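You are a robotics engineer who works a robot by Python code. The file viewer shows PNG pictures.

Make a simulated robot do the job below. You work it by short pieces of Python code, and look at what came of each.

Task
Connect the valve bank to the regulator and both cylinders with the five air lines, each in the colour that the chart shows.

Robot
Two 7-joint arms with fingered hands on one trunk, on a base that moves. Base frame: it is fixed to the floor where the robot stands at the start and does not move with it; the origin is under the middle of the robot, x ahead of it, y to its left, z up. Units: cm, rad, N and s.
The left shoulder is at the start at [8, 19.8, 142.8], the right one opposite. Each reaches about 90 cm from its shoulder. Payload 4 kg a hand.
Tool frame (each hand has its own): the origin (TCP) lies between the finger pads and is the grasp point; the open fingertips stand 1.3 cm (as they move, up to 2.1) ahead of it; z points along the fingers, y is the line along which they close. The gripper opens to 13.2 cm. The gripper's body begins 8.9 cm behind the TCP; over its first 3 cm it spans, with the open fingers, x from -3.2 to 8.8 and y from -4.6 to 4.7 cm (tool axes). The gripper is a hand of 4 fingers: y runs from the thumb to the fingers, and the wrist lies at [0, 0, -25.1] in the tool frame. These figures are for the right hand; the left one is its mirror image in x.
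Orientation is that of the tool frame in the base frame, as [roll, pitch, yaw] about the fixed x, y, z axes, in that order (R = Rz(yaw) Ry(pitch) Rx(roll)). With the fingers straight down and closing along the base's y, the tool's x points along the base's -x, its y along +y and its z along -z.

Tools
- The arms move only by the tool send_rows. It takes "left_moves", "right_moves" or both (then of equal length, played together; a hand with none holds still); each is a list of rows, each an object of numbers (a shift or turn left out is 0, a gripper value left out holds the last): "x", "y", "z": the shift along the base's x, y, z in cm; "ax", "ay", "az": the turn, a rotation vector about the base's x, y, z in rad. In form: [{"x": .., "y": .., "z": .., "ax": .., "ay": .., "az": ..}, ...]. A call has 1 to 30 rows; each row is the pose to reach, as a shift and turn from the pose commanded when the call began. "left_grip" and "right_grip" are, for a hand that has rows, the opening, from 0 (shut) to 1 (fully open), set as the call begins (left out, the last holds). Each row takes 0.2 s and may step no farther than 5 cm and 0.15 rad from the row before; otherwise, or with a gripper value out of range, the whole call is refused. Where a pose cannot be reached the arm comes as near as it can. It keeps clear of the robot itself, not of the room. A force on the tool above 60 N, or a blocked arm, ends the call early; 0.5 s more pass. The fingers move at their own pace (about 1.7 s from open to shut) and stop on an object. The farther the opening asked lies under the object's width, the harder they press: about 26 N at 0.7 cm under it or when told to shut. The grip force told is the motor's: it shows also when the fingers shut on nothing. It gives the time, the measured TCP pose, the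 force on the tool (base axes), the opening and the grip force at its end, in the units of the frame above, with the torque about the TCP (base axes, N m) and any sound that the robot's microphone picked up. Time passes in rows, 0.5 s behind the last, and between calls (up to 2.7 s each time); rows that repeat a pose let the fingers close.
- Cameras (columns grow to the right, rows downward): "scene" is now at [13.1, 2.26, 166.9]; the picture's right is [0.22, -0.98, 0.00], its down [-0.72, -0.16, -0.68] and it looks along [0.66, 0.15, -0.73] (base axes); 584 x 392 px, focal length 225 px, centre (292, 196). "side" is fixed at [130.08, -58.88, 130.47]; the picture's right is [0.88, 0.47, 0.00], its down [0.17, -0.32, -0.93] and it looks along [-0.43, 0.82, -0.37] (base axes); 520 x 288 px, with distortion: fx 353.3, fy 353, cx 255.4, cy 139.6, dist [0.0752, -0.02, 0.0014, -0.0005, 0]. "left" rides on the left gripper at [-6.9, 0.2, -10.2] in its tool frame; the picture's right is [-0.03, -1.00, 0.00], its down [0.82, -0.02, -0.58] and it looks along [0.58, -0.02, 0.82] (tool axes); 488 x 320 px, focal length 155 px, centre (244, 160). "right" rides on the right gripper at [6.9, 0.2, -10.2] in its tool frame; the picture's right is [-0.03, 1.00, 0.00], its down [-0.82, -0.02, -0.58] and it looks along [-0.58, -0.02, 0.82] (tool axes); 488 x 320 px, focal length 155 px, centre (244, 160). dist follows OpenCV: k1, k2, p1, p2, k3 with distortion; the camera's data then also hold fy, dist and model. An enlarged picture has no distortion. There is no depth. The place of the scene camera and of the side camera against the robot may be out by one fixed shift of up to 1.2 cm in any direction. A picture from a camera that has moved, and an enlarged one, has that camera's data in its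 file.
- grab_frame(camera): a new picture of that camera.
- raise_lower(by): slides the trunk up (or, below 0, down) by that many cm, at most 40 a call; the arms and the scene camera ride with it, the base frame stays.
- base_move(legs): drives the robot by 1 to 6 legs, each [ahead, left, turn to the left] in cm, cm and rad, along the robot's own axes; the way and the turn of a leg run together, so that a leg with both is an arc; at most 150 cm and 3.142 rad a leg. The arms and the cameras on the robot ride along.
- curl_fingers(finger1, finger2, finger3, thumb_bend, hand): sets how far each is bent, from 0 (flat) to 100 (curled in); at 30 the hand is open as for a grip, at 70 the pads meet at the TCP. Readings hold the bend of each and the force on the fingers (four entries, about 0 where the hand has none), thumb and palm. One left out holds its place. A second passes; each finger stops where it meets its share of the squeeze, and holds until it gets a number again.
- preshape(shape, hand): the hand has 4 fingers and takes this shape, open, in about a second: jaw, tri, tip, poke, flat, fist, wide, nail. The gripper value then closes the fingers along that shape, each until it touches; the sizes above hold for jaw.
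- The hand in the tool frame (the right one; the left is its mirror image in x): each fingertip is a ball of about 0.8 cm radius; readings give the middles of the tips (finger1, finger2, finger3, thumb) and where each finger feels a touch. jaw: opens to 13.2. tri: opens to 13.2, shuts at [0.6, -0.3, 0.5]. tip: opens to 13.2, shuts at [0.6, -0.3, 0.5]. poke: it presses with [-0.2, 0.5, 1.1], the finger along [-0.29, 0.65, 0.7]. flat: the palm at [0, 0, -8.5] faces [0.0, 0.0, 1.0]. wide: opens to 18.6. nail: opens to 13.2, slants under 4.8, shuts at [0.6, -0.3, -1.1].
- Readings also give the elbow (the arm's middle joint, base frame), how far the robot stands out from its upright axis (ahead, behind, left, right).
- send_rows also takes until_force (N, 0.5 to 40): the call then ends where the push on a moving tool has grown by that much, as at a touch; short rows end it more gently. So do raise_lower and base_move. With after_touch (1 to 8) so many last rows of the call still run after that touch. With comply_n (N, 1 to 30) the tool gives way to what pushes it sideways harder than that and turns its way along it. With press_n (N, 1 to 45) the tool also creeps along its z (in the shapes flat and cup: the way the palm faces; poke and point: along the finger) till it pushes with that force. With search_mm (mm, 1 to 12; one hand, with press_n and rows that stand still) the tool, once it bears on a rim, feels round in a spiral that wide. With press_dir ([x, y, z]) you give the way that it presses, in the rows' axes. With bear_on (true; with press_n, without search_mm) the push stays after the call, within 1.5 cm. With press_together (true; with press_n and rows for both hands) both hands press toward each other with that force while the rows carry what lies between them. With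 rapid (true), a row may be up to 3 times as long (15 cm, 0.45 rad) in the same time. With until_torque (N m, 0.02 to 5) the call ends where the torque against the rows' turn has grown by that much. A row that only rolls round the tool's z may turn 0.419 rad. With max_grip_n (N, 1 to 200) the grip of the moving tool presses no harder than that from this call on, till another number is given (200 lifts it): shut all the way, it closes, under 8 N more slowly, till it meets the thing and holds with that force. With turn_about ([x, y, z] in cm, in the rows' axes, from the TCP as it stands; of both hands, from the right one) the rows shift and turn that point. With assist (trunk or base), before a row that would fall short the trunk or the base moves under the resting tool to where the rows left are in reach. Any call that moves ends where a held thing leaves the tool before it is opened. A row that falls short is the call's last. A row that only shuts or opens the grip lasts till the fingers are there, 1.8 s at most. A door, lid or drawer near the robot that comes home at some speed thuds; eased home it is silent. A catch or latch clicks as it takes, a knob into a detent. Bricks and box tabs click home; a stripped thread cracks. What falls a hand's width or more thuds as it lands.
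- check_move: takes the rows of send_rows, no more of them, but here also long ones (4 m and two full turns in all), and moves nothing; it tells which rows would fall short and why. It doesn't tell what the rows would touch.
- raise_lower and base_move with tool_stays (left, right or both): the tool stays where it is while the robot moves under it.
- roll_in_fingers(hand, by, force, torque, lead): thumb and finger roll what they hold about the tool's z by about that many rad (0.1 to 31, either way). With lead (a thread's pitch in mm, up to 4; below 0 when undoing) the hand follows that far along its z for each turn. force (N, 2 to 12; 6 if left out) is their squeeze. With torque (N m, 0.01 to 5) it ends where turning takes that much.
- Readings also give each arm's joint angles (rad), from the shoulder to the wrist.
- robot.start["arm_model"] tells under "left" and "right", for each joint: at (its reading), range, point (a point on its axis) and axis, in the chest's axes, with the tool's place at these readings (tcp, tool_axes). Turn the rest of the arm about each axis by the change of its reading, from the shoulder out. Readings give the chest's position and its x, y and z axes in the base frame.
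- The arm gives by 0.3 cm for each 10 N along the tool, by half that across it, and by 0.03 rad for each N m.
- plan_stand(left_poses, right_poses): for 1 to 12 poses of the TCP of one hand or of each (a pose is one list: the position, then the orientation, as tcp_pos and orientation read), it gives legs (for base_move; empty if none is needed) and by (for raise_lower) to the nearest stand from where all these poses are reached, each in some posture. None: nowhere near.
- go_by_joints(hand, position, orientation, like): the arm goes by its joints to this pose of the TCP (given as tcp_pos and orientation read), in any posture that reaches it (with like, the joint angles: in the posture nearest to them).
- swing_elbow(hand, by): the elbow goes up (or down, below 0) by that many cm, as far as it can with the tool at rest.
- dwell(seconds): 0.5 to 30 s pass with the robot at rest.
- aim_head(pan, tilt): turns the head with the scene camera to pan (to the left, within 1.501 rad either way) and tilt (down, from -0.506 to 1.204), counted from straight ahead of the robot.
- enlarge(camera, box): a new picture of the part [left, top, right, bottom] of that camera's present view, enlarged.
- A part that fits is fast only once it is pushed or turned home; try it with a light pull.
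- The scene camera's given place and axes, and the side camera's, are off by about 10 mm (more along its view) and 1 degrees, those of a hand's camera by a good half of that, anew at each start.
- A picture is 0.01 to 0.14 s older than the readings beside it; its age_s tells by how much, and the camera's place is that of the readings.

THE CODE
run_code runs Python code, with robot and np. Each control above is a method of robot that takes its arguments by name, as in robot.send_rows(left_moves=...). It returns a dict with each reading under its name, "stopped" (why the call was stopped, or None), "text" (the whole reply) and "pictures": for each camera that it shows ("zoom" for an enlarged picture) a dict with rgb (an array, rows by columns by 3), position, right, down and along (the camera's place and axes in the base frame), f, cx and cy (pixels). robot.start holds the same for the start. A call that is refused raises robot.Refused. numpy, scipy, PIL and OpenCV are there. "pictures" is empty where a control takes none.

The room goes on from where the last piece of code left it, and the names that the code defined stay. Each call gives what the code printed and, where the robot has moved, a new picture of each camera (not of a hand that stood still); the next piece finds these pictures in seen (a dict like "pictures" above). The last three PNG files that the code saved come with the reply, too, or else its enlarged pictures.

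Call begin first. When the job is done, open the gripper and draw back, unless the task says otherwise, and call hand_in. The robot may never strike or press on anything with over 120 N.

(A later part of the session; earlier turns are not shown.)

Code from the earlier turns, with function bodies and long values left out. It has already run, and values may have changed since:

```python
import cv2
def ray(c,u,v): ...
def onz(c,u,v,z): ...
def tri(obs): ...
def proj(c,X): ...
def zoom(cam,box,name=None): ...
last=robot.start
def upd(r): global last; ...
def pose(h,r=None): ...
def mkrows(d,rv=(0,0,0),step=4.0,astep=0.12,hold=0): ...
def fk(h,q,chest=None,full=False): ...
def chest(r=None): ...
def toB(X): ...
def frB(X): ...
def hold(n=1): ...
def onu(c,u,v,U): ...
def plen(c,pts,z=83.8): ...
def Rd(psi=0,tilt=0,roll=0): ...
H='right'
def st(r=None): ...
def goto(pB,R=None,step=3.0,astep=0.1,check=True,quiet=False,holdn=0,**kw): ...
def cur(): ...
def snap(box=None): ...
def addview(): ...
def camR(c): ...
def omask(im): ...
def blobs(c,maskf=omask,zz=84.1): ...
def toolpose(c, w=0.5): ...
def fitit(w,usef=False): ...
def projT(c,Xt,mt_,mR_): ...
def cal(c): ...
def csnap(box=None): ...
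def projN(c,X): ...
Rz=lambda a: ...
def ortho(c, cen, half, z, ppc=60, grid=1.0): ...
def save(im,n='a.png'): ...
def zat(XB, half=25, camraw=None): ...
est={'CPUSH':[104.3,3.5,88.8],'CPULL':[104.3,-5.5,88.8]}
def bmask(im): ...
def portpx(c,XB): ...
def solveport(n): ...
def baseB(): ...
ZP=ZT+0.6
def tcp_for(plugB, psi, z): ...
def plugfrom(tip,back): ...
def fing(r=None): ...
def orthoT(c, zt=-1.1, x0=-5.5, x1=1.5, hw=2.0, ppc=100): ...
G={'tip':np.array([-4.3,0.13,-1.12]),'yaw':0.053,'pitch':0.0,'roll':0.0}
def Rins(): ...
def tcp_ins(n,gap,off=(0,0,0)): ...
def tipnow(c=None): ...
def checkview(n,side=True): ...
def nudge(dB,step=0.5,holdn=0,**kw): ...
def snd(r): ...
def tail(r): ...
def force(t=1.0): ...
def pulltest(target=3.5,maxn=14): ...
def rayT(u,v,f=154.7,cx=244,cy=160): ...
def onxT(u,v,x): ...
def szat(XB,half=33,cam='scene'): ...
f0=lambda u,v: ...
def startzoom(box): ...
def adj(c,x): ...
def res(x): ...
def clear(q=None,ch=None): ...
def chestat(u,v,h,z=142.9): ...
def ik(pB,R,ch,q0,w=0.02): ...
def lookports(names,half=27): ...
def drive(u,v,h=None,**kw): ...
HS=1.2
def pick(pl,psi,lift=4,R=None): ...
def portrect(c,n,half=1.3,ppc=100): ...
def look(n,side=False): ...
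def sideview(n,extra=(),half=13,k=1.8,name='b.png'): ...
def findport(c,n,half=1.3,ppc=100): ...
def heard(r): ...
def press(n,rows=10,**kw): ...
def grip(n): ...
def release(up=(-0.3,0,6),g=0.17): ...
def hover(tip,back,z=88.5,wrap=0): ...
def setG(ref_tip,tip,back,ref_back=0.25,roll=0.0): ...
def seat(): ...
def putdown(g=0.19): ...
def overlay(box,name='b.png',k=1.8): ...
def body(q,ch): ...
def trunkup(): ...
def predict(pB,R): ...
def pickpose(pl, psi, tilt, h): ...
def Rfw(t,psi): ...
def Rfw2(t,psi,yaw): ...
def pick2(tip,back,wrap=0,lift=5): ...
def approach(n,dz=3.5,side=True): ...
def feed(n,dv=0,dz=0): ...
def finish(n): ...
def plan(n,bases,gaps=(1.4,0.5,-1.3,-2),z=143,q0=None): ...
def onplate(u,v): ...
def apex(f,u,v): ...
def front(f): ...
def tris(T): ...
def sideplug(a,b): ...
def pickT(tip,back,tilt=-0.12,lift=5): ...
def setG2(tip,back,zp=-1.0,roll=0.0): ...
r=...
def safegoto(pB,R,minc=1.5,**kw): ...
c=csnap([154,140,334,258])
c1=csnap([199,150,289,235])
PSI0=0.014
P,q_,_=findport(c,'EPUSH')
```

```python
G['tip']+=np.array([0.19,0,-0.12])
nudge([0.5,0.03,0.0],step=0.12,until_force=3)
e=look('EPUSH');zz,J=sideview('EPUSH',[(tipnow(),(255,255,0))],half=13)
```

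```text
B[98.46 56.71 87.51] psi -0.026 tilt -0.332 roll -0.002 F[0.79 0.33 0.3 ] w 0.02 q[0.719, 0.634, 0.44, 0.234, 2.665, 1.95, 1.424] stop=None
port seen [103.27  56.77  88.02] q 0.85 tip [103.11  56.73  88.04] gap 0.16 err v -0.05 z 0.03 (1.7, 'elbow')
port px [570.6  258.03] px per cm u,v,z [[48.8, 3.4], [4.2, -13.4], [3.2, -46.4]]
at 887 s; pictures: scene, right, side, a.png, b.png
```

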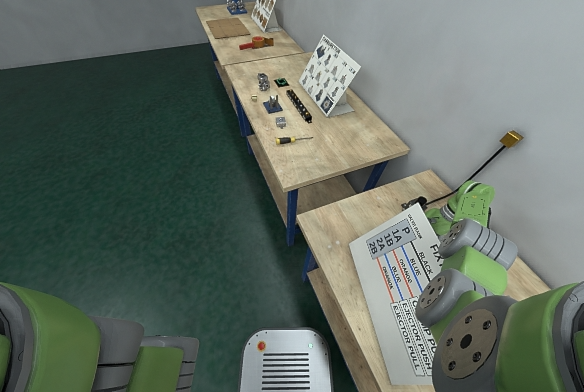

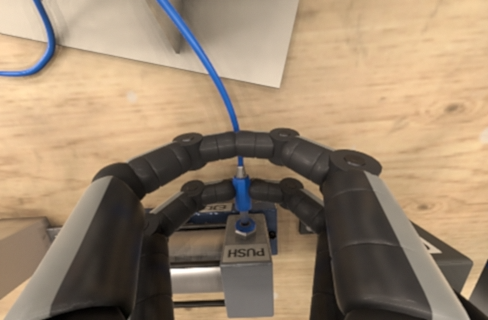

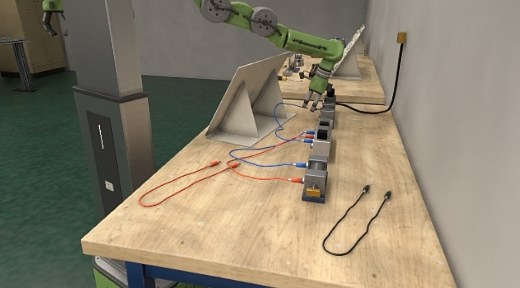

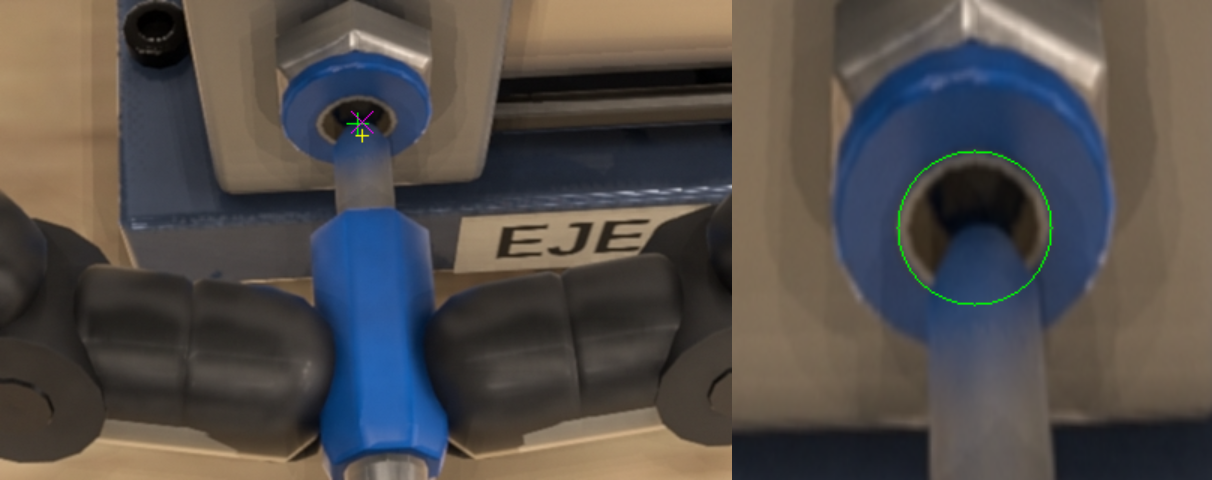

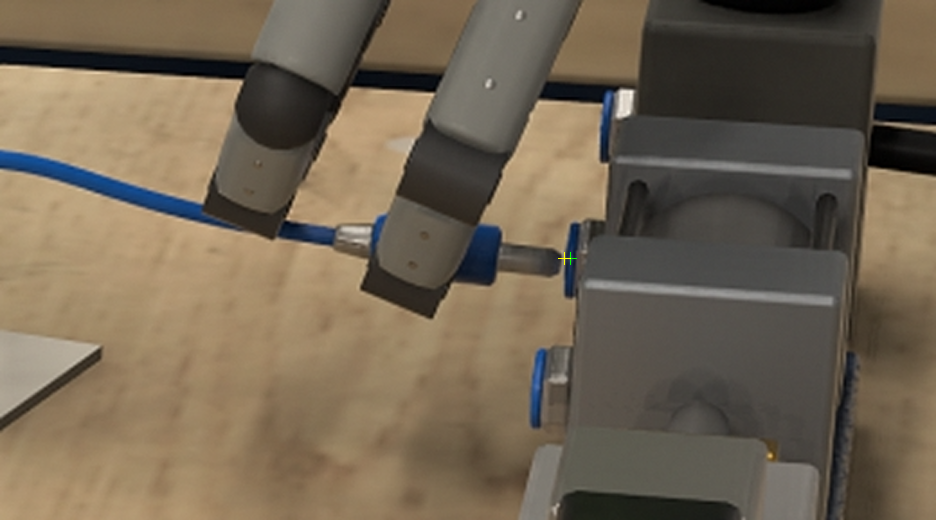

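```python
upd(robot.swing_elbow(hand=H,by=3));print(st(),clear(),last['chest position'])
d=feed('EPUSH',0.07,0.04)
if d>0.28:
    ok=seat();print('snap',ok,clear())
    sideview('EPUSH',half=13)
```

```text
B[98.42 56.7  87.46] psi -0.026 tilt -0.332 roll -0.002 F[ 0.7  -0.06  1.1 ] w 0.02 q[0.719, 0.674, 0.422, 0.155, 2.702, 1.874, 1.454] stop=None (2.5, 'elbow') [28.58, 38.32, 141.9]
B[99.04 56.91 87.63] psi -0.028 tilt -0.332 roll -0.002 F[ 0.05 -0.22  0.9 ] w 0.02 q[0.723, 0.677, 0.384, 0.248, 2.662, 1.953, 1.421] stop=stopped in row 10 (right hand): the force on the tool changed by as much as was asked; the commanded pose now lies on the row's line, as far along as the tool got
port seen [103.27  56.78  88.23] q 0.64 tip [103.79  56.83  88.2 ] gap -0.52 err v 0.05 z -0.04 (2.0, 'elbow')
F [ 0.16 -0.17 -0.28]
tips[[1.79, 0.22, -1.03], [-1.77, 1.08, -1.2], [-1.82, -1.08, -1.21], [1.85, -0.66, -1.1]] ff[0.0, 12.9, 13.2, 0.0, 0.0, 0.0] gf 16.0 w 0.02
press 8 B[99.29 56.82 87.7 ] psi -0.029 tilt -0.334 roll -0.005 F[-6.82  0.25 -0.1 ] w 0.02 q[0.726, 0.733, 0.321, 0.239, 2.67, 1.936, 1.424] stop=None [] tip [104.01  56.79  88.13]
tips[[1.79, 0.22, -1.03], [-1.82, 1.0, -1.15], [-1.82, -1.08, -1.21], [1.91, -0.53, -1.16]] ff[0.0, 19.5, 19.8, 0.0, 0.0, 0.1] gf 23.9 w 0.02
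press 18 B[100.05  56.9   87.56] psi -0.029 tilt -0.336 roll -0.005 F[-17.03  -1.28   2.  ] w 0.02 q[0.733, 0.89, 0.115, 0.236, 2.702, 1.873, 1.442] stop=None ['heard: snap'] tip [104.76  56.87  87.98]
snap True (3.5, 'elbow')
port px [570.6  258.03] px per cm u,v,z [[48.8, 3.4], [4.2, -13.4], [3.2, -46.4]]
at 897 s; pictures: scene, right, side, a.png, b.png
```

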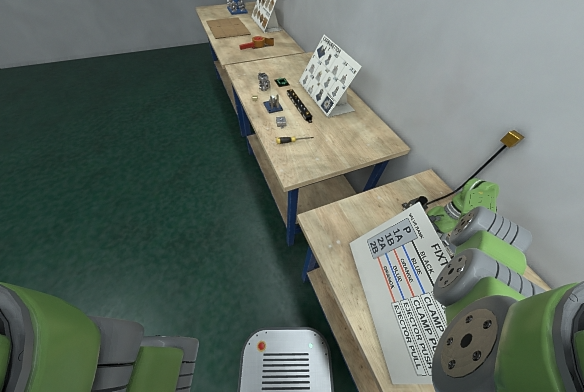

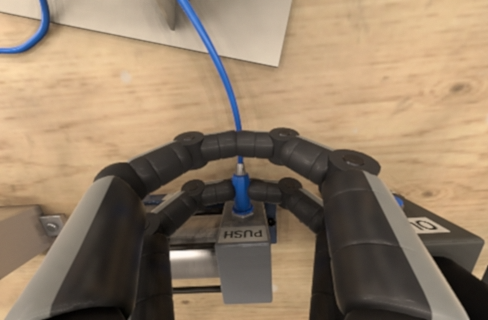

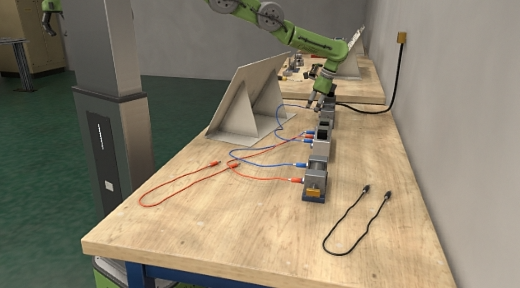

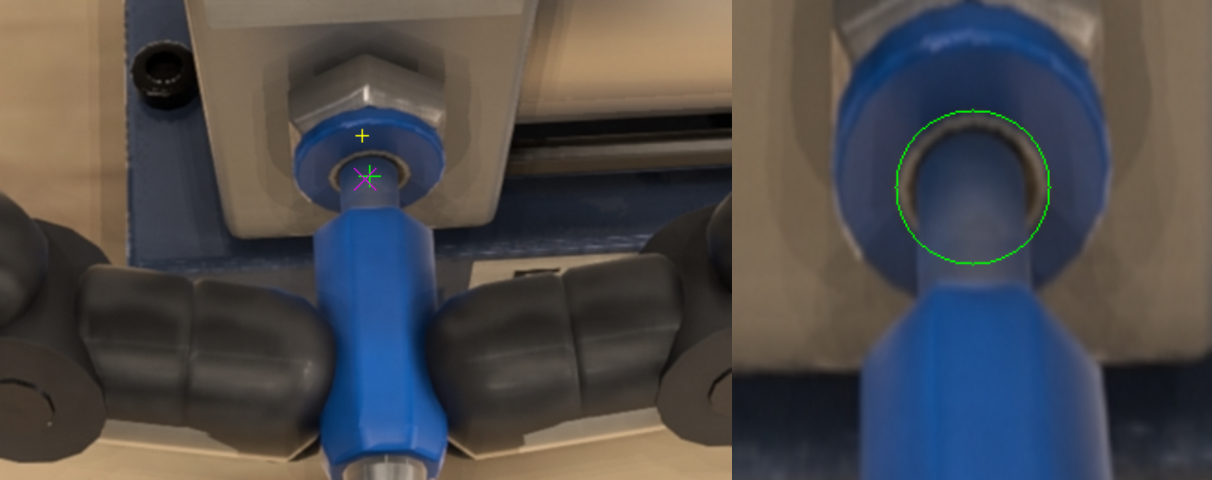

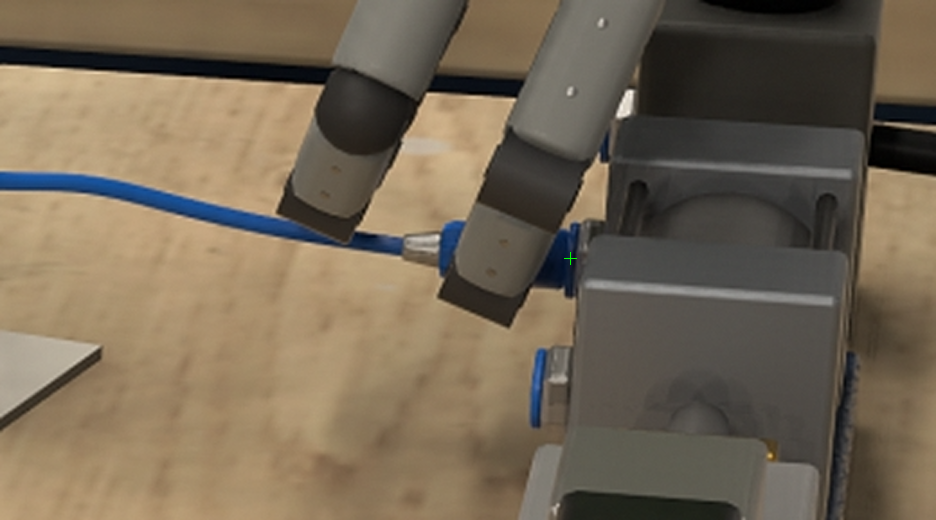

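```python
ok=release(up=(0,0,6),g=0.165);print(clear())
sideview('EPUSH',half=13)
if ok:
    safegoto([100,57,98],Rd(0,-0.15),step=1.5,right_grip=0.75)
    upd(robot.send_rows(right_moves=hold(5)));upd(robot.dwell(seconds=0.5))
    ims=[]
    for n in ['EPULL','REG']:
        c=zat(est[n],27);P,q_,im=findport(c,n);print(n,P,q_);ims.append(c['rgb'][::-1,::-1])
    save(np.hstack(ims))
```

```text
pull [(-0.02, -14.2), (-0.06, -9.3), (-0.13, -4.7), (-0.14, -2.2), (-0.15, -1.1), (-0.17, 2.6), (-0.19, 3.2), (-0.22, 6.6)] [ 6.64 -0.62 -2.64]
B[99.86 56.86 87.67] psi -0.027 tilt -0.335 roll -0.002 F[ 3.76  1.18 -3.1 ] w 0.02 q[0.73, 0.738, 0.257, 0.339, 2.642, 1.99, 1.396] stop=None
B[99.8  56.95 87.72] psi -0.029 tilt -0.332 roll -0.004 F[-0.73 -0.04  0.3 ] w 2.23 q[0.73, 0.74, 0.255, 0.339, 2.642, 1.988, 1.4] stop=None tips[[1.83, 1.88, -1.09], [-1.81, 1.94, -1.16], [-1.78, -1.97, -1.09], [1.92, -1.88, -1.14]] ff[0.0, 0.0, 0.1, 0.0, 0.0, 0.1] gf 0.1 w 2.23
B[99.69 56.8  93.88] psi -0.028 tilt -0.330 roll -0.003 F[ 0.19 -0.05 -0.1 ] w 2.23 q[0.728, 0.571, 0.579, 0.36, 2.489, 2.257, 1.271] stop=None
(3.7, 'elbow')
port px [570.6  258.03] px per cm u,v,z [[48.8, 3.4], [4.2, -13.4], [3.2, -46.4]]
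B[100.    57.19  97.91] psi -0.000 tilt -0.147 roll 0.003 F[-0.15  0.24  0.  ] w 10.04 q[0.684, 0.304, 0.892, 0.518, 2.358, 2.332, 1.243] stop=None
   clear (3.5, 'elbow') (3.6, 'cam') 140.77
EPULL [103.38  48.23  88.69] 0.8515440821647644
REG [103.12  66.95  88.42] 0.8094955682754517
at 911 s; pictures: scene, right, side, b.png, a.png
```

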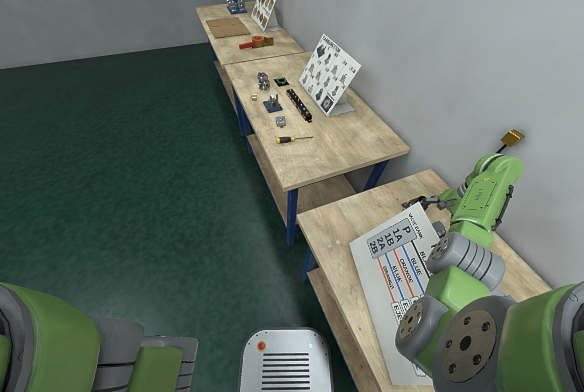

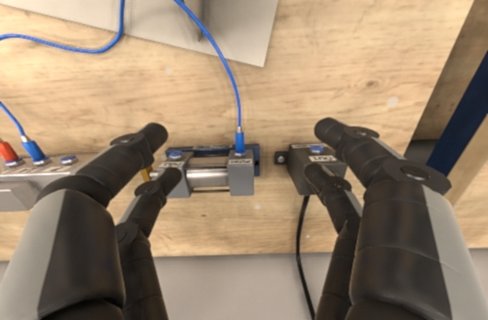

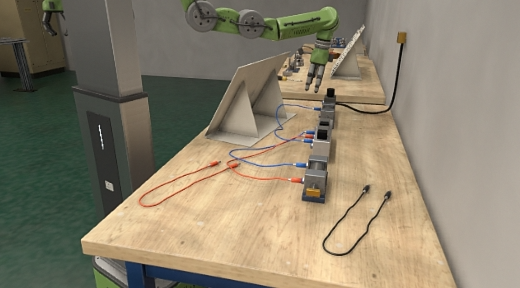

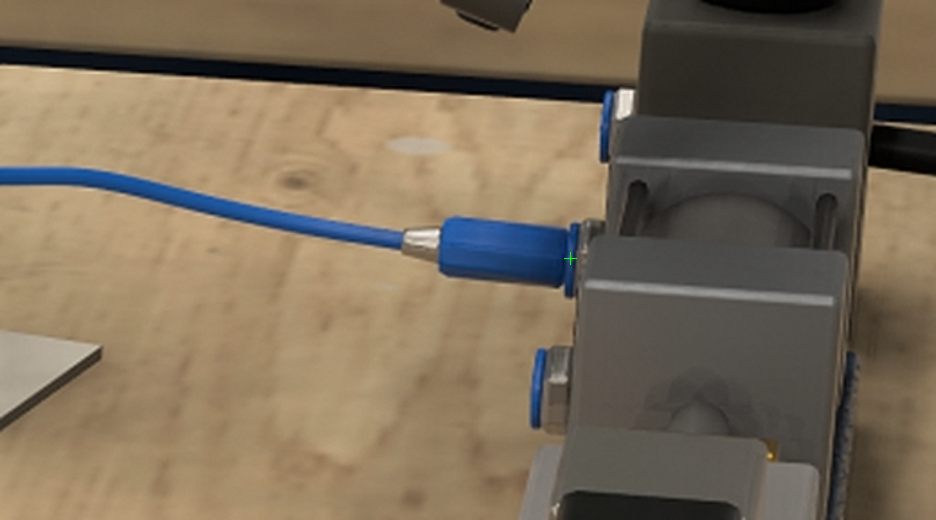

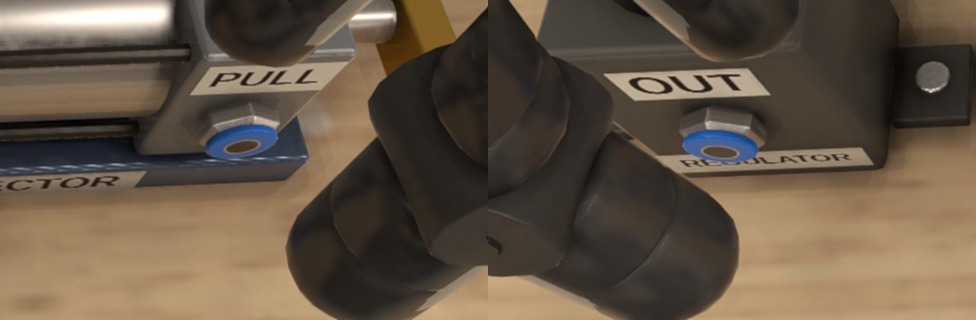

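```python
est['EPULL'][1]=47.85;est['REG'][1]=67.15;est['EPULL'][2]=88.0;est['REG'][2]=88.05
safegoto([103,55,102],Rd(0,-0.1),step=1.5,right_grip=0.18)
trunkup()
drive(36.0,24,HS,tool_stays='right');print(clear())
drive(36.3,-20,HS);print(clear())
goto([110,2,100],Rd(0.6),step=2.5);print(clear())
drive(37.0,-5,HS,tool_stays='right');print(clear())
goto([114,-2,99],Rd(1.2),step=2.5)
upd(robot.raise_lower(by=-9,tool_stays='right'));print(st(),clear())
goto([119.5,-2.3,97],Rd(1.2));print(clear())
upd(robot.raise_lower(by=float(124-last['chest position'][2]),tool_stays='right'));print(st(),clear())
c=hover((121.05,1.75),(119.4,-2.6))
```

```text
B[102.95  54.96 102.14] psi -0.003 tilt -0.105 roll -0.007 F[ 0.28  0.76 -0.2 ] w 4.41 q[0.737, 0.342, 0.97, 0.471, 2.276, 2.4, 1.14] stop=None
   clear (6.5, 'cam') (6.6, 'cam') 140.76
chest z 142.7
base [36.02 24.51  1.2 ] None B[102.98  55.11 102.05] psi 0.002 tilt -0.102 roll 0.002 F[ 0.17 -0.14 -0.8 ] w 2.27 q[0.639, 0.578, 0.695, 0.417, 2.41, 2.217, 1.354] stop=None
(6.8, 'cam')
base [ 36.21 -19.98   1.21] None B[103.07  10.81 102.12] psi 0.006 tilt -0.101 roll -0.001 F[-0.05 -0.19  0.  ] w 2.27 q[0.639, 0.579, 0.693, 0.415, 2.41, 2.215, 1.356] stop=None
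(17.8, 'cam')
B[110.21   2.09  99.84] psi 0.602 tilt 0.005 roll 0.002 F[0.34 0.13 1.  ] w 2.27 q[0.813, 0.572, 0.677, 0.384, 2.485, 1.995, 0.705] stop=None
(25.9, 'disc')
base [37.08 -5.52  1.2 ] None B[110.08   2.79  99.89] psi 0.604 tilt 0.006 roll 0.001 F[-0.19  0.05 -0.2 ] w 2.27 q[1.058, 0.255, 0.974, 0.475, 2.429, 2.098, 0.396] stop=None
(18.0, 'disc')
B[113.81  -2.17  99.08] psi 1.200 tilt -0.003 roll 0.004 F[ 0.17 -0.14  0.7 ] w 2.27 q[1.152, 0.475, 0.817, 0.309, 2.503, 1.953, -0.215] stop=None
B[113.86  -2.16  99.05] psi 1.198 tilt -0.003 roll 0.004 F[-0.28  0.58  0.6 ] w 2.27 q[1.152, 0.466, 0.934, 0.307, 2.416, 2.114, -0.302] stop=None (19.4, 'disc')
B[119.56  -2.27  97.01] psi 1.198 tilt -0.005 roll 0.005 F[0.24 0.15 0.6 ] w 2.28 q[1.159, 0.939, 0.372, 0.241, 2.536, 1.887, -0.187] stop=None
(22.1, 'disc')
B[119.67  -2.23  97.08] psi 1.198 tilt -0.003 roll 0.004 F[-0.09 -0.39  0.2 ] w 2.28 q[1.157, 0.916, 0.501, 0.251, 2.449, 2.054, -0.274] stop=None (20.4, 'disc')
[120.14  -0.66] 1.2082520895303908
B[119.55  -2.31  88.63] psi 1.209 tilt 0.002 roll 0.002 F[0.02 0.1  0.9 ] w 2.28 q[1.159, 0.963, 0.23, 0.323, 2.567, 1.833, -0.173] stop=None
at 936 s; pictures: scene, right, left, side, a.png
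```

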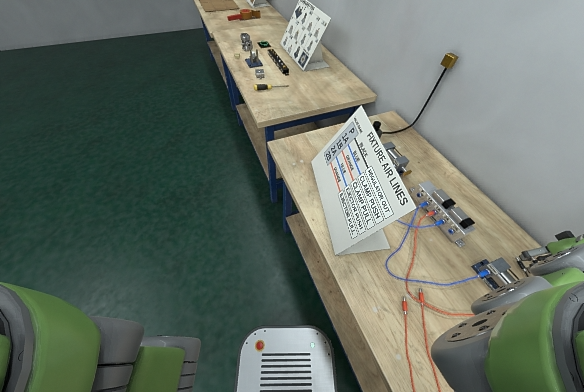

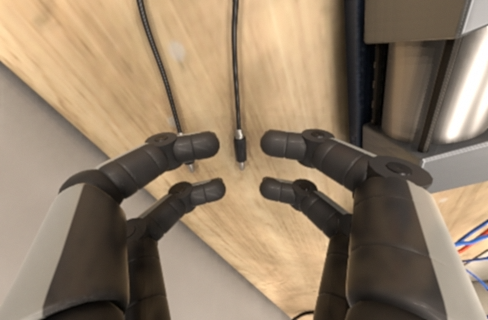

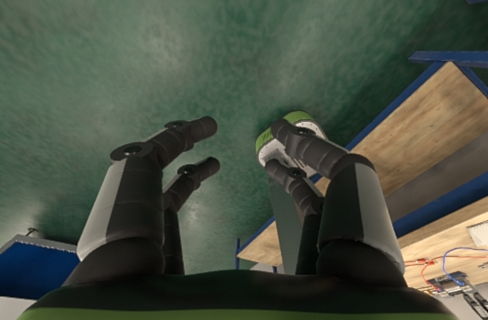

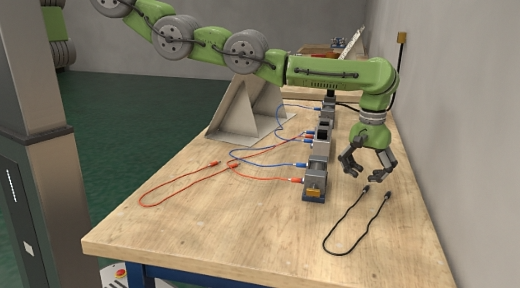

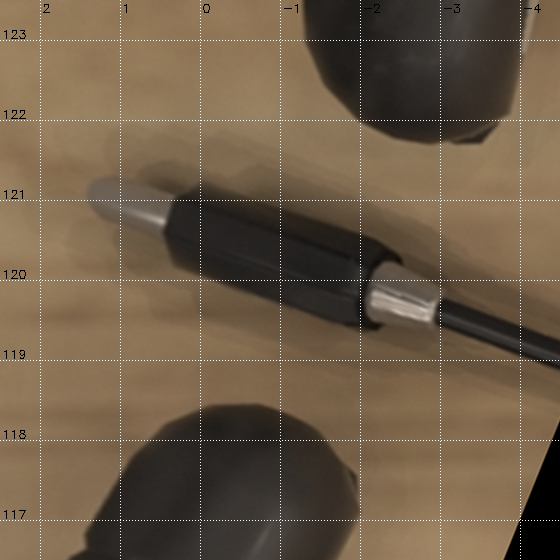

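```python
import inspect
print(st())
```

```text
B[119.54  -2.36  88.66] psi 1.209 tilt 0.003 roll -0.006 F[-0.55 -0.18 -0.2 ] w 2.28 q[1.161, 0.953, 0.241, 0.328, 2.566, 1.834, -0.175] stop=None
at 936 s; pictures: none, as the robot has not moved
```

```python
s=robot.grab_frame(camera='scene')['pictures']['scene']
d=robot.grab_frame(camera='side')['pictures']['side']
save(cv2.resize(s['rgb'],None,fx=2.5,fy=2.5,interpolation=cv2.INTER_CUBIC),'a.png')
save(cv2.resize(d['rgb'],None,fx=3,fy=3,interpolation=cv2.INTER_CUBIC),'b.png')
c=zat([120.4,-0.8,ZP],45);save(ortho(c,np.array([120,-1]),3.5,ZP,80),'c.png')
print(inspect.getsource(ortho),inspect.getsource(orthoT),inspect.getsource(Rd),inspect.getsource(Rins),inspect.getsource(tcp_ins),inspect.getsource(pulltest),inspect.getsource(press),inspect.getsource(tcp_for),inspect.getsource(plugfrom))
```

```text
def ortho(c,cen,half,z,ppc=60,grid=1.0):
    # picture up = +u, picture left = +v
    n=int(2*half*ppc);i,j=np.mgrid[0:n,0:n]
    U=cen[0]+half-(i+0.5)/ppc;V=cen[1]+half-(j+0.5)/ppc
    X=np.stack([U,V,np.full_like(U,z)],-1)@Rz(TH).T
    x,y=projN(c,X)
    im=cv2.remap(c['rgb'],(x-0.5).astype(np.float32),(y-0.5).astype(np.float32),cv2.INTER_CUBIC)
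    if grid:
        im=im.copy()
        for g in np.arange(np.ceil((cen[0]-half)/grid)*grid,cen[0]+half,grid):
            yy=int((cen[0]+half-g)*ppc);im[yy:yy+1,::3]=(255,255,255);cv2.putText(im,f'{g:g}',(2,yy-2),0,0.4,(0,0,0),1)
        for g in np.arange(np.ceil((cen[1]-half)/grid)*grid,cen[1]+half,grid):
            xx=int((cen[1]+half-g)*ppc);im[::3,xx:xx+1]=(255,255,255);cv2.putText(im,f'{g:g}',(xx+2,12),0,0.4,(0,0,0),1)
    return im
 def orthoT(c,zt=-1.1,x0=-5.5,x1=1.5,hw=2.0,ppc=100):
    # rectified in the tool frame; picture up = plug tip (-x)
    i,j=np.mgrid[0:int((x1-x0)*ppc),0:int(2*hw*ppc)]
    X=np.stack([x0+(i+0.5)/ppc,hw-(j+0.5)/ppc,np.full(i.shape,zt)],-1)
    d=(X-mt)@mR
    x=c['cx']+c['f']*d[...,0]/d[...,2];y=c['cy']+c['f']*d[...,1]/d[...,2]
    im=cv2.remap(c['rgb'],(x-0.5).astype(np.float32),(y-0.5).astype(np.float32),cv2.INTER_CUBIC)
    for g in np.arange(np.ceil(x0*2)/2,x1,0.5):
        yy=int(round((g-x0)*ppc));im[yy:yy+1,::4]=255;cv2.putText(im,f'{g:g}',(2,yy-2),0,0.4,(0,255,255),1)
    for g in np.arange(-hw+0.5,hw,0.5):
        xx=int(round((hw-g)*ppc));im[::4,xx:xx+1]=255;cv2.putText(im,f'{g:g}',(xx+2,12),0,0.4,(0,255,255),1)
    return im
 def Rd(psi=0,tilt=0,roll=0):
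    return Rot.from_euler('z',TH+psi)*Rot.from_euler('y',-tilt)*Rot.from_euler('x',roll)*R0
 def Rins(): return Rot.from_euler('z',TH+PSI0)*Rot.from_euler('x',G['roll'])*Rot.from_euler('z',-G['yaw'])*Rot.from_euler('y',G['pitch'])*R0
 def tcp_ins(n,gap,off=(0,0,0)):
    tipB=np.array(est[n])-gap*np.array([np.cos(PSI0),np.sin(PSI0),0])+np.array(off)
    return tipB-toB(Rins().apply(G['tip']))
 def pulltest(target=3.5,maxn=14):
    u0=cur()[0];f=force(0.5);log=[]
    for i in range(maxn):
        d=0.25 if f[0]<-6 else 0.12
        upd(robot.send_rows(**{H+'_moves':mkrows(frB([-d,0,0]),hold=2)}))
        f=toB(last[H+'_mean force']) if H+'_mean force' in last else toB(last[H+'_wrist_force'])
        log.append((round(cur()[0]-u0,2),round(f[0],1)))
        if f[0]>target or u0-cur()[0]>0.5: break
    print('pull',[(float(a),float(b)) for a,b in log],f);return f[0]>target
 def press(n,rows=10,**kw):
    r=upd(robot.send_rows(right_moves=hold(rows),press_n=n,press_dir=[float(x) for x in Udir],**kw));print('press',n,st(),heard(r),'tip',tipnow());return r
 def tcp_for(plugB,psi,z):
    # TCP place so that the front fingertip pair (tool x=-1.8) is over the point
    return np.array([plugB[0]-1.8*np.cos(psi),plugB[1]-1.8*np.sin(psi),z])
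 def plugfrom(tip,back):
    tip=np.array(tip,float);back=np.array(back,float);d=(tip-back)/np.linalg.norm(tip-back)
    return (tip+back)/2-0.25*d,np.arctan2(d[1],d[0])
at 936 s; pictures: a.png, b.png, c.png
```

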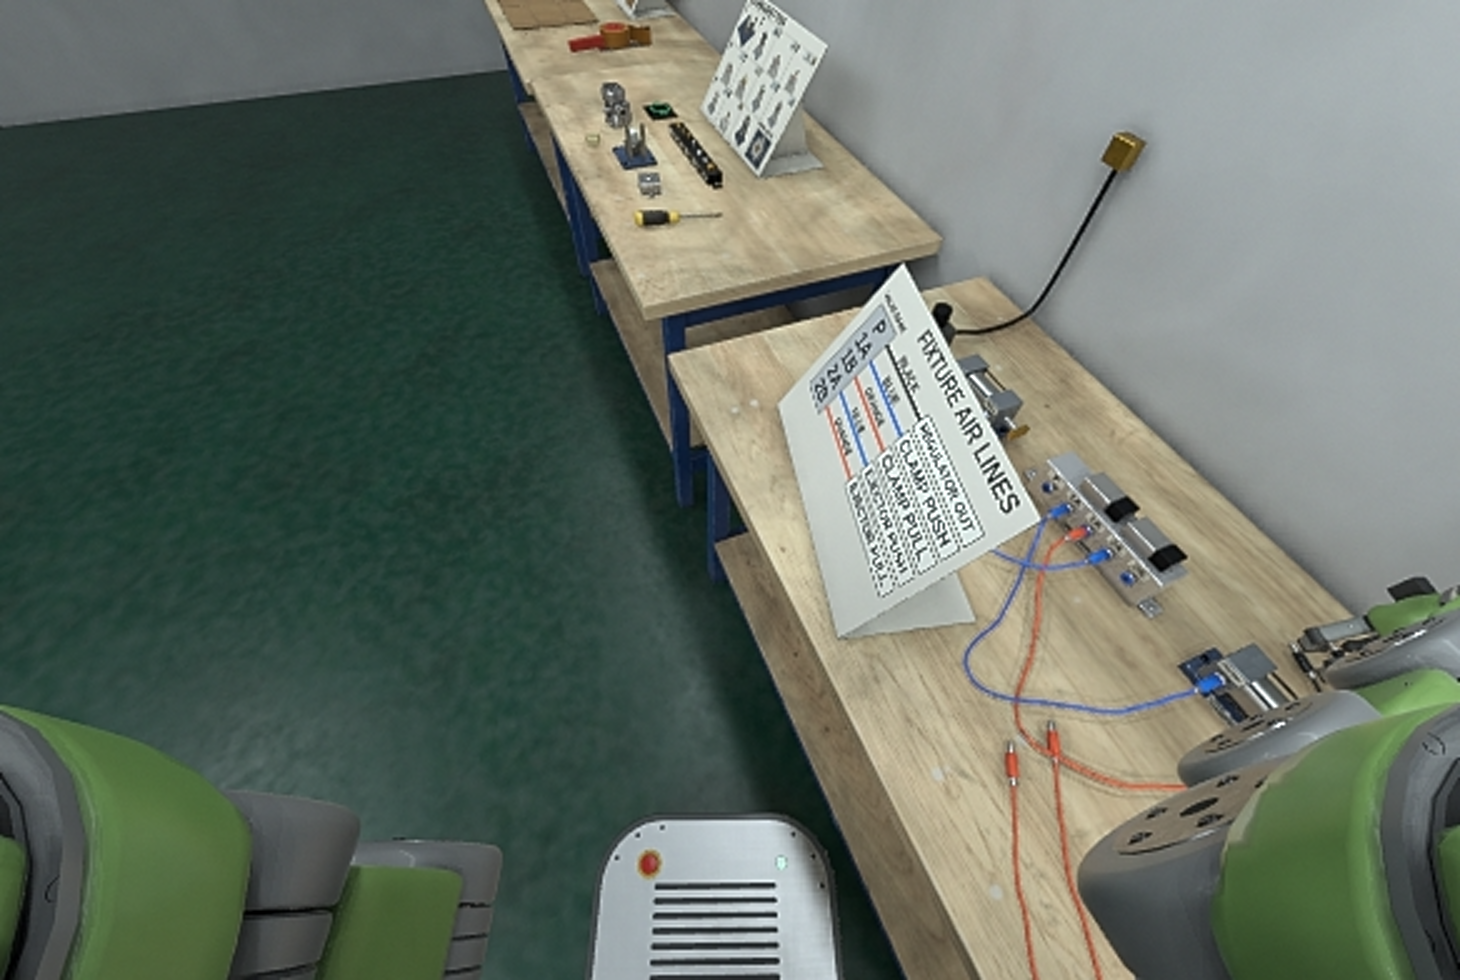

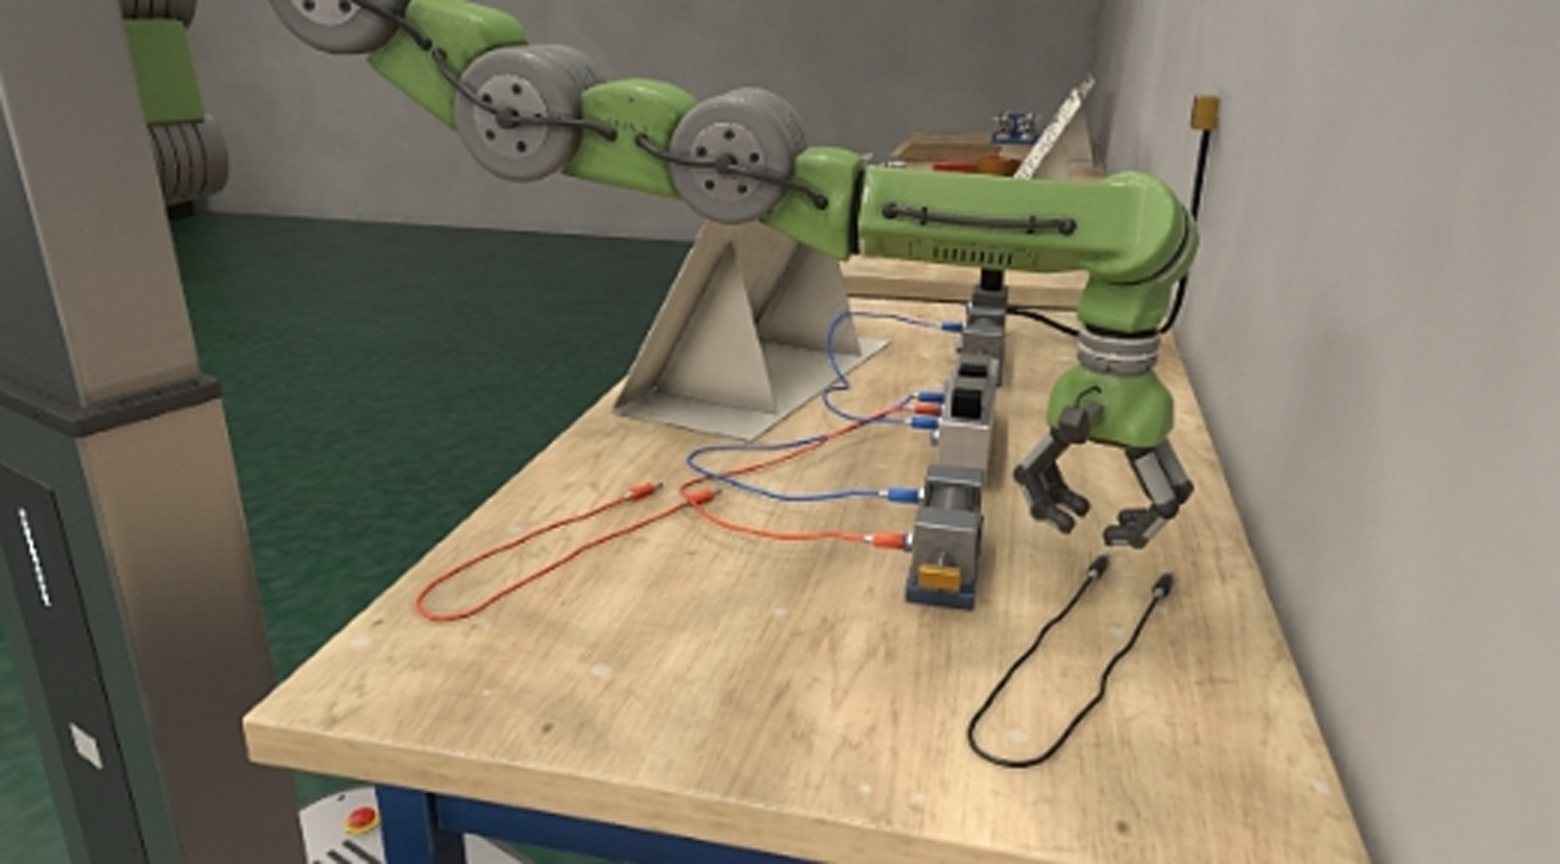

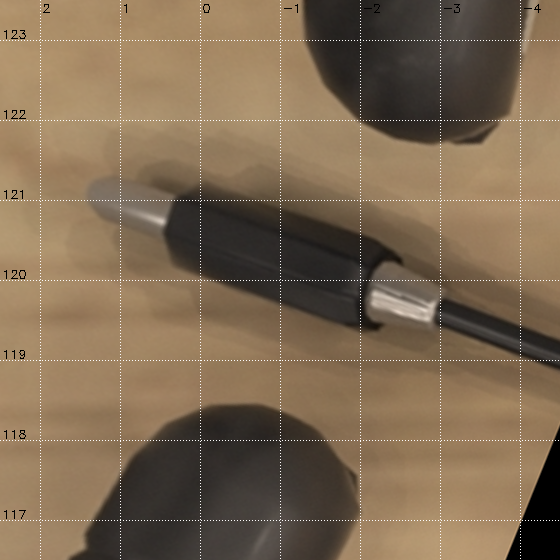

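```python
cg0,cg1=pick2((121.1,1.42),(119.63,-2.97))
```

```text
[120.26  -1.09] 1.2476796530295309
right hand would fall short: row 5, 6, 7, 8, 9 (row 5: the arm is stretched; short by 0.4 cm and 0.0 rad; the last pose is in reach with the trunk moved by -5.0 cm; with assist the robot looks for a place from which the rows are in reach)
right fingertips at the last pose, as now bent (base frame): [[115.1, 22.8, 84.4], [115.3, 26.4, 84.4], [119.3, 26.0, 84.4], [119.0, 22.3, 84.4]]
Traceback (most recent call last):
  File "code118", line 1, in <module>
    cg0,cg1=pick2((121.1,1.42),(119.63,-2.97))
            ~~~~~^^^^^^^^^^^^^^^^^^^^^^^^^^^^^
  File "code96", line 3, in pick2
    c0,c1=pick(pl,psi,lift=lift)
          ~~~~^^^^^^^^^^^^^^^^^^
  File "code50", line 4, in pick
    r=goto(tcp_for(pl,psi,83.3),R,step=0.2,until_force=2)
  File "code14", line 18, in goto
    print(t);raise Exception('not in reach')
             ^^^^^^^^^^^^^^^^^^^^^^^^^^^^^^^
Exception: not in reach
at 937 s; pictures: scene, right, side
```

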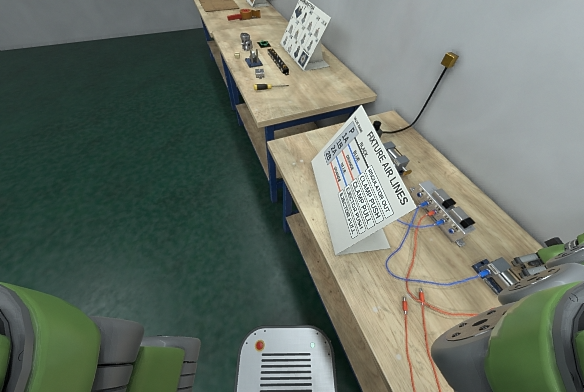

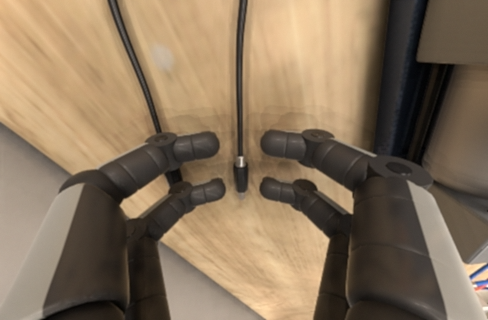

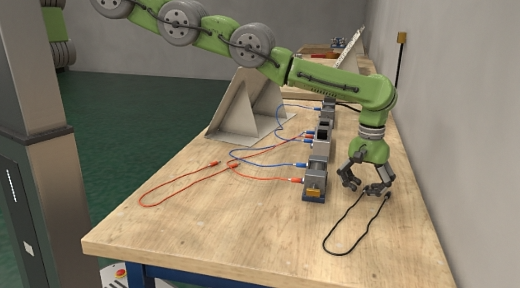

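```python
print(st(),last['chest position'],last['right_elbow'] if 'right_elbow' in last else '')
nudge([0,0,1.8],step=0.6)
upd(robot.raise_lower(by=-5,tool_stays='right'));print(st(),last['chest position'],clear())
cg0,cg1=pick2((121.1,1.42),(119.63,-2.97))
```

```text
B[119.57  -2.86  84.95] psi 1.251 tilt -0.002 roll 0.002 F[ 1.09 -0.15  0.4 ] w 2.28 q[1.168, 1.19, -0.101, 0.257, 2.662, 1.613, -0.122] stop=None [37.49, 3.26, 131.25] [88.78, 16.62, 120.56]
B[119.57  -2.7   86.75] psi 1.251 tilt -0.002 roll 0.002 F[0.77 0.23 0.5 ] w 2.28 q[1.166, 1.047, 0.033, 0.407, 2.58, 1.798, -0.202] stop=None
B[119.58  -2.73  86.74] psi 1.251 tilt -0.002 roll 0.002 F[ 0.4 -0.5 -0.6] w 2.28 q[1.168, 0.972, 0.126, 0.562, 2.457, 2.042, -0.326] stop=None [37.48, 3.27, 126.8] (17.8, 'disc')
[120.26  -1.09] 1.2476796530295309
B[119.88  -2.9   83.83] psi 1.251 tilt -0.002 roll 0.002 F[-0.27  0.17  0.7 ] w 2.32 q[1.169, 1.065, -0.007, 0.482, 2.546, 1.868, -0.239] stop=stopped in row 9 (right hand): the force on the tool changed by as much as was asked; the commanded pose now lies on the row's line, as far along as the tool got
tips[[1.81, 0.62, -1.07], [-1.8, 1.15, -1.06], [-1.82, -1.22, -1.11], [1.93, -0.93, -1.06]] ff[0.6, 4.0, 4.7, 0.1, 1.6, 0.1] gf 4.9 w 0.29 [[1.77, 0.65, -0.35], [-1.89, 0.59, -1.14], [-1.85, -0.64, -1.09], [1.78, -0.69, -0.24]]
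B[119.84  -2.93  88.59] psi 1.243 tilt -0.003 roll 0.002 F[-0.29 -0.34  0.3 ] w 0.25 q[1.168, 0.977, 0.161, 0.557, 2.426, 2.096, -0.351] stop=None
tips[[1.85, 0.51, -1.06], [-1.78, 1.06, -1.08], [-1.82, -1.22, -1.11], [1.96, -0.9, -1.09]] ff[0.0, 8.1, 8.8, 0.1, 0.1, 0.1] gf 10.2 w 0.16 [None, [-1.94, 0.55, -1.13], [-1.74, -0.63, -1.12], None]
at 949 s; pictures: scene, right, left, side, a.png
```

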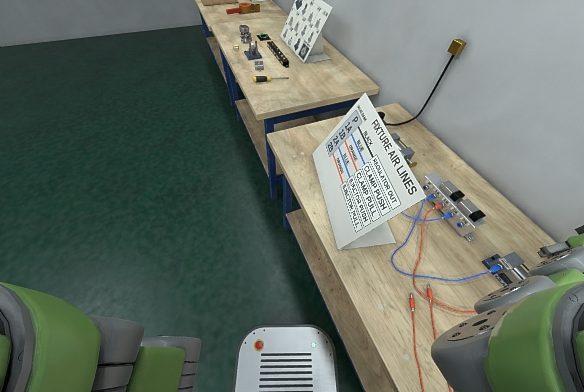

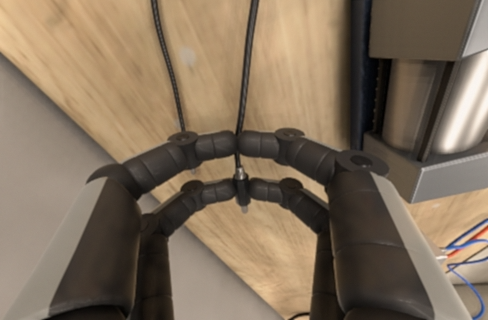

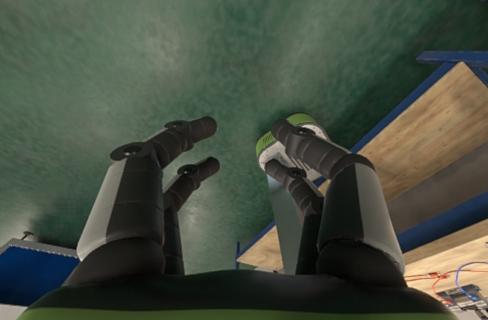

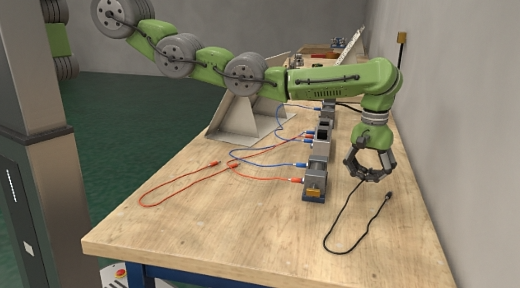

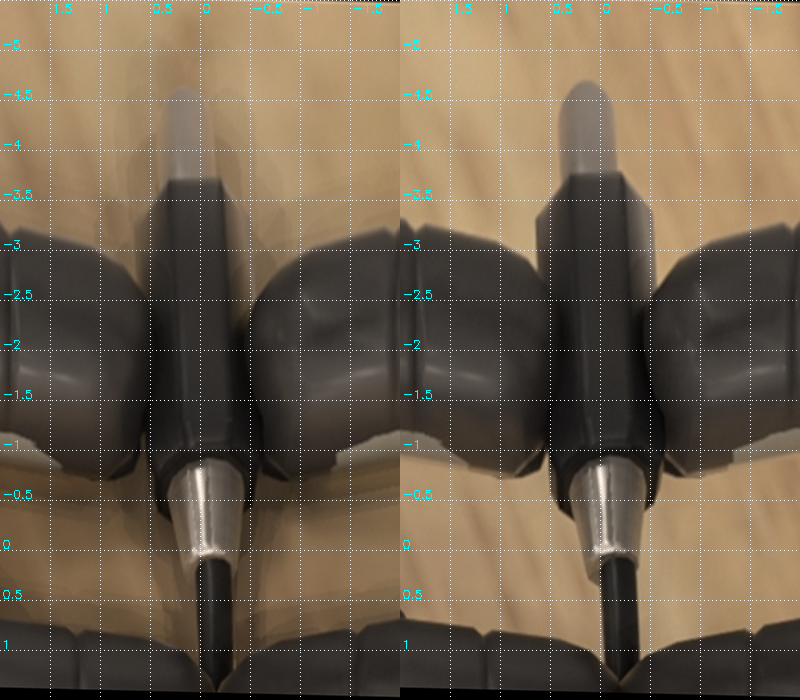

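```python
grip(16)
goto([118.5,-5,98],Rd(1.0),step=1.5)
upd(robot.raise_lower(by=10));print(st(),last['chest position'],last['trunk travel left (down, up)'])
p=cur()
goto([118,-8,112],Rd(0.1,0.25),step=1.5,astep=0.08);print(fing())
c=csnap([199,150,289,235]);save(orthoT(c,-1.0,x0=-6.5),'a.png')
```

```text
tips[[1.85, 0.51, -1.06], [-1.75, 1.1, -1.21], [-1.88, -1.1, -1.06], [1.9, -0.83, -1.1]] ff[0.0, 13.0, 13.7, 0.0, 0.1, 0.1] gf 15.8 w 0.08
B[118.33  -5.13  98.02] psi 1.005 tilt 0.009 roll -0.009 F[ 0.22  0.05 -0.1 ] w 0.08 q[1.204, 0.857, 0.483, 0.602, 2.159, 2.501, -0.419] stop=None
B[118.4   -5.06 108.02] psi 1.005 tilt 0.005 roll -0.005 F[ 0.29 -0.07 -0.6 ] w 0.08 q[1.204, 0.862, 0.508, 0.564, 2.164, 2.494, -0.414] stop=None [37.36, 3.25, 136.49] [-77.8, 6.2]
B[117.9   -8.03 112.18] psi 0.100 tilt 0.244 roll -0.001 F[ 0.49 -0.11 -0.1 ] w 0.06 q[1.269, 0.648, 0.579, 0.998, 2.103, 2.621, 0.347] stop=None
tips[[1.85, 0.51, -1.06], [-1.75, 1.1, -1.21], [-1.88, -1.1, -1.06], [1.9, -0.83, -1.1]] ff[0.0, 12.9, 13.6, 0.0, 0.0, 0.0] gf 16.0 w 0.06
at 956 s; pictures: scene, right, left, side, a.png
```

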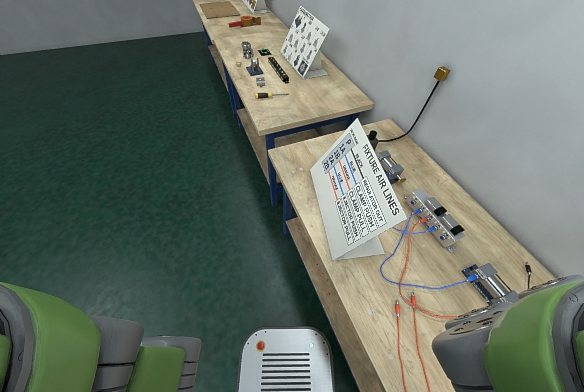

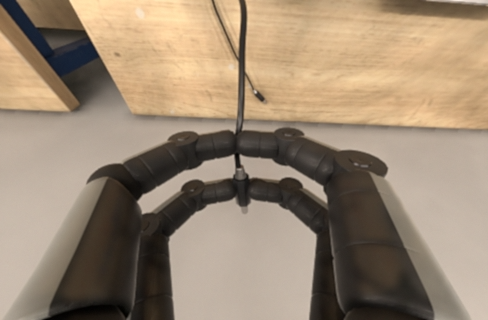

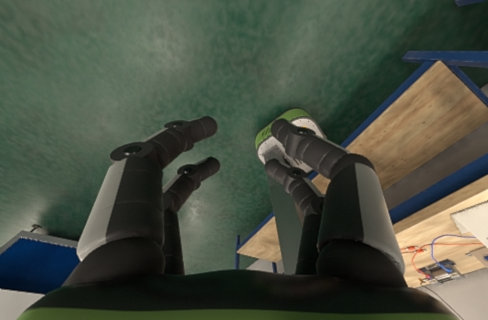

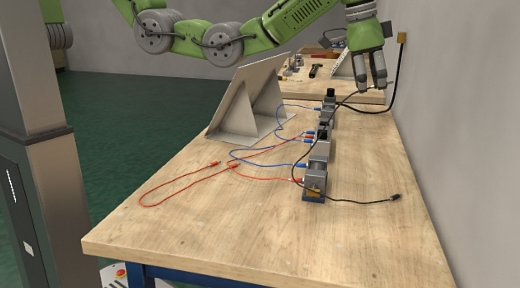

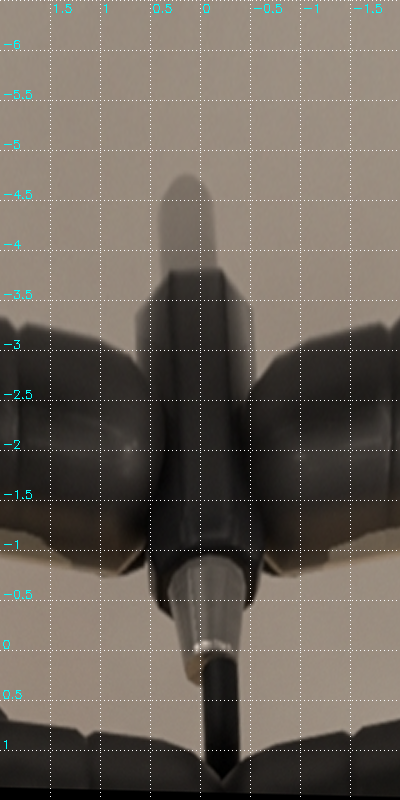

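```python
goto([118,-14,132],Rd(0.05,0.8),step=1.5,astep=0.08);print(fing())
d1=robot.grab_frame(camera='side')['pictures']['side']['rgb']
t=last['trunk travel left (down, up)'][1]
upd(robot.raise_lower(by=float(t-0.1)));print(st())
goto([118,-16,146],Rd(0.05,1.25),step=1.5,astep=0.08);print(fing())
d2=robot.grab_frame(camera='side')['pictures']['side']['rgb']
goto([118,-17,156],Rd(0.05,1.55),step=1.5,astep=0.08);print(fing())
upd(robot.dwell(seconds=1.5))
d3=robot.grab_frame(camera='side')['pictures']['side']['rgb']
save(cv2.resize(np.hstack([d1,d2,d3]),None,fx=1.25,fy=1.25),'a.png')
```

```text
B[118.15 -13.84 131.91] psi 0.052 tilt 0.801 roll -0.001 F[-0.91  0.52  0.3 ] w 0.04 q[1.435, 0.653, 0.689, 1.393, 2.353, 2.531, 0.442] stop=None
tips[[1.85, 0.51, -1.06], [-1.75, 1.1, -1.21], [-1.88, -1.1, -1.06], [1.9, -0.83, -1.1]] ff[0.0, 13.0, 13.5, 0.0, 0.0, 0.0] gf 16.5 w 0.04
B[118.12 -13.89 137.97] psi 0.052 tilt 0.801 roll -0.001 F[-0.49  0.11  0.3 ] w 0.04 q[1.435, 0.649, 0.693, 1.389, 2.354, 2.529, 0.443] stop=None
B[117.76 -15.99 145.99] psi 0.037 tilt 1.254 roll 0.009 F[-0.68  0.16  0.2 ] w 0.02 q[1.534, 0.607, 0.543, 1.74, 2.826, 2.026, 0.805] stop=None
tips[[1.85, 0.51, -1.06], [-1.75, 1.1, -1.21], [-1.74, -1.12, -1.21], [1.9, -0.83, -1.1]] ff[0.0, 13.3, 14.0, 0.0, 0.1, 0.1] gf 15.8 w 0.02
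right hand would fall short: row 3, 4, 5, 6, 7 (row 3: joint 5 at its end (1 is at the shoulder); short by 0.4 cm and 0.017 rad; another posture of the arm reaches the last pose; with assist the robot looks for a place from which the rows are in reach)
right fingertips at the last pose, as now bent (base frame): [[117.8, 10.3, 154.2], [117.6, 10.9, 157.8], [118.2, 8.8, 157.8], [118.2, 9.1, 154.1]]
Traceback (most recent call last):
  File "code121", line 7, in <module>
    goto([118,-17,156],Rd(0.05,1.55),step=1.5,astep=0.08);print(fing())
    ~~~~^^^^^^^^^^^^^^^^^^^^^^^^^^^^^^^^^^^^^^^^^^^^^^^^^
  File "code14", line 18, in goto
    print(t);raise Exception('not in reach')
             ^^^^^^^^^^^^^^^^^^^^^^^^^^^^^^^
Exception: not in reach
at 963 s; pictures: scene, right, left, side
```

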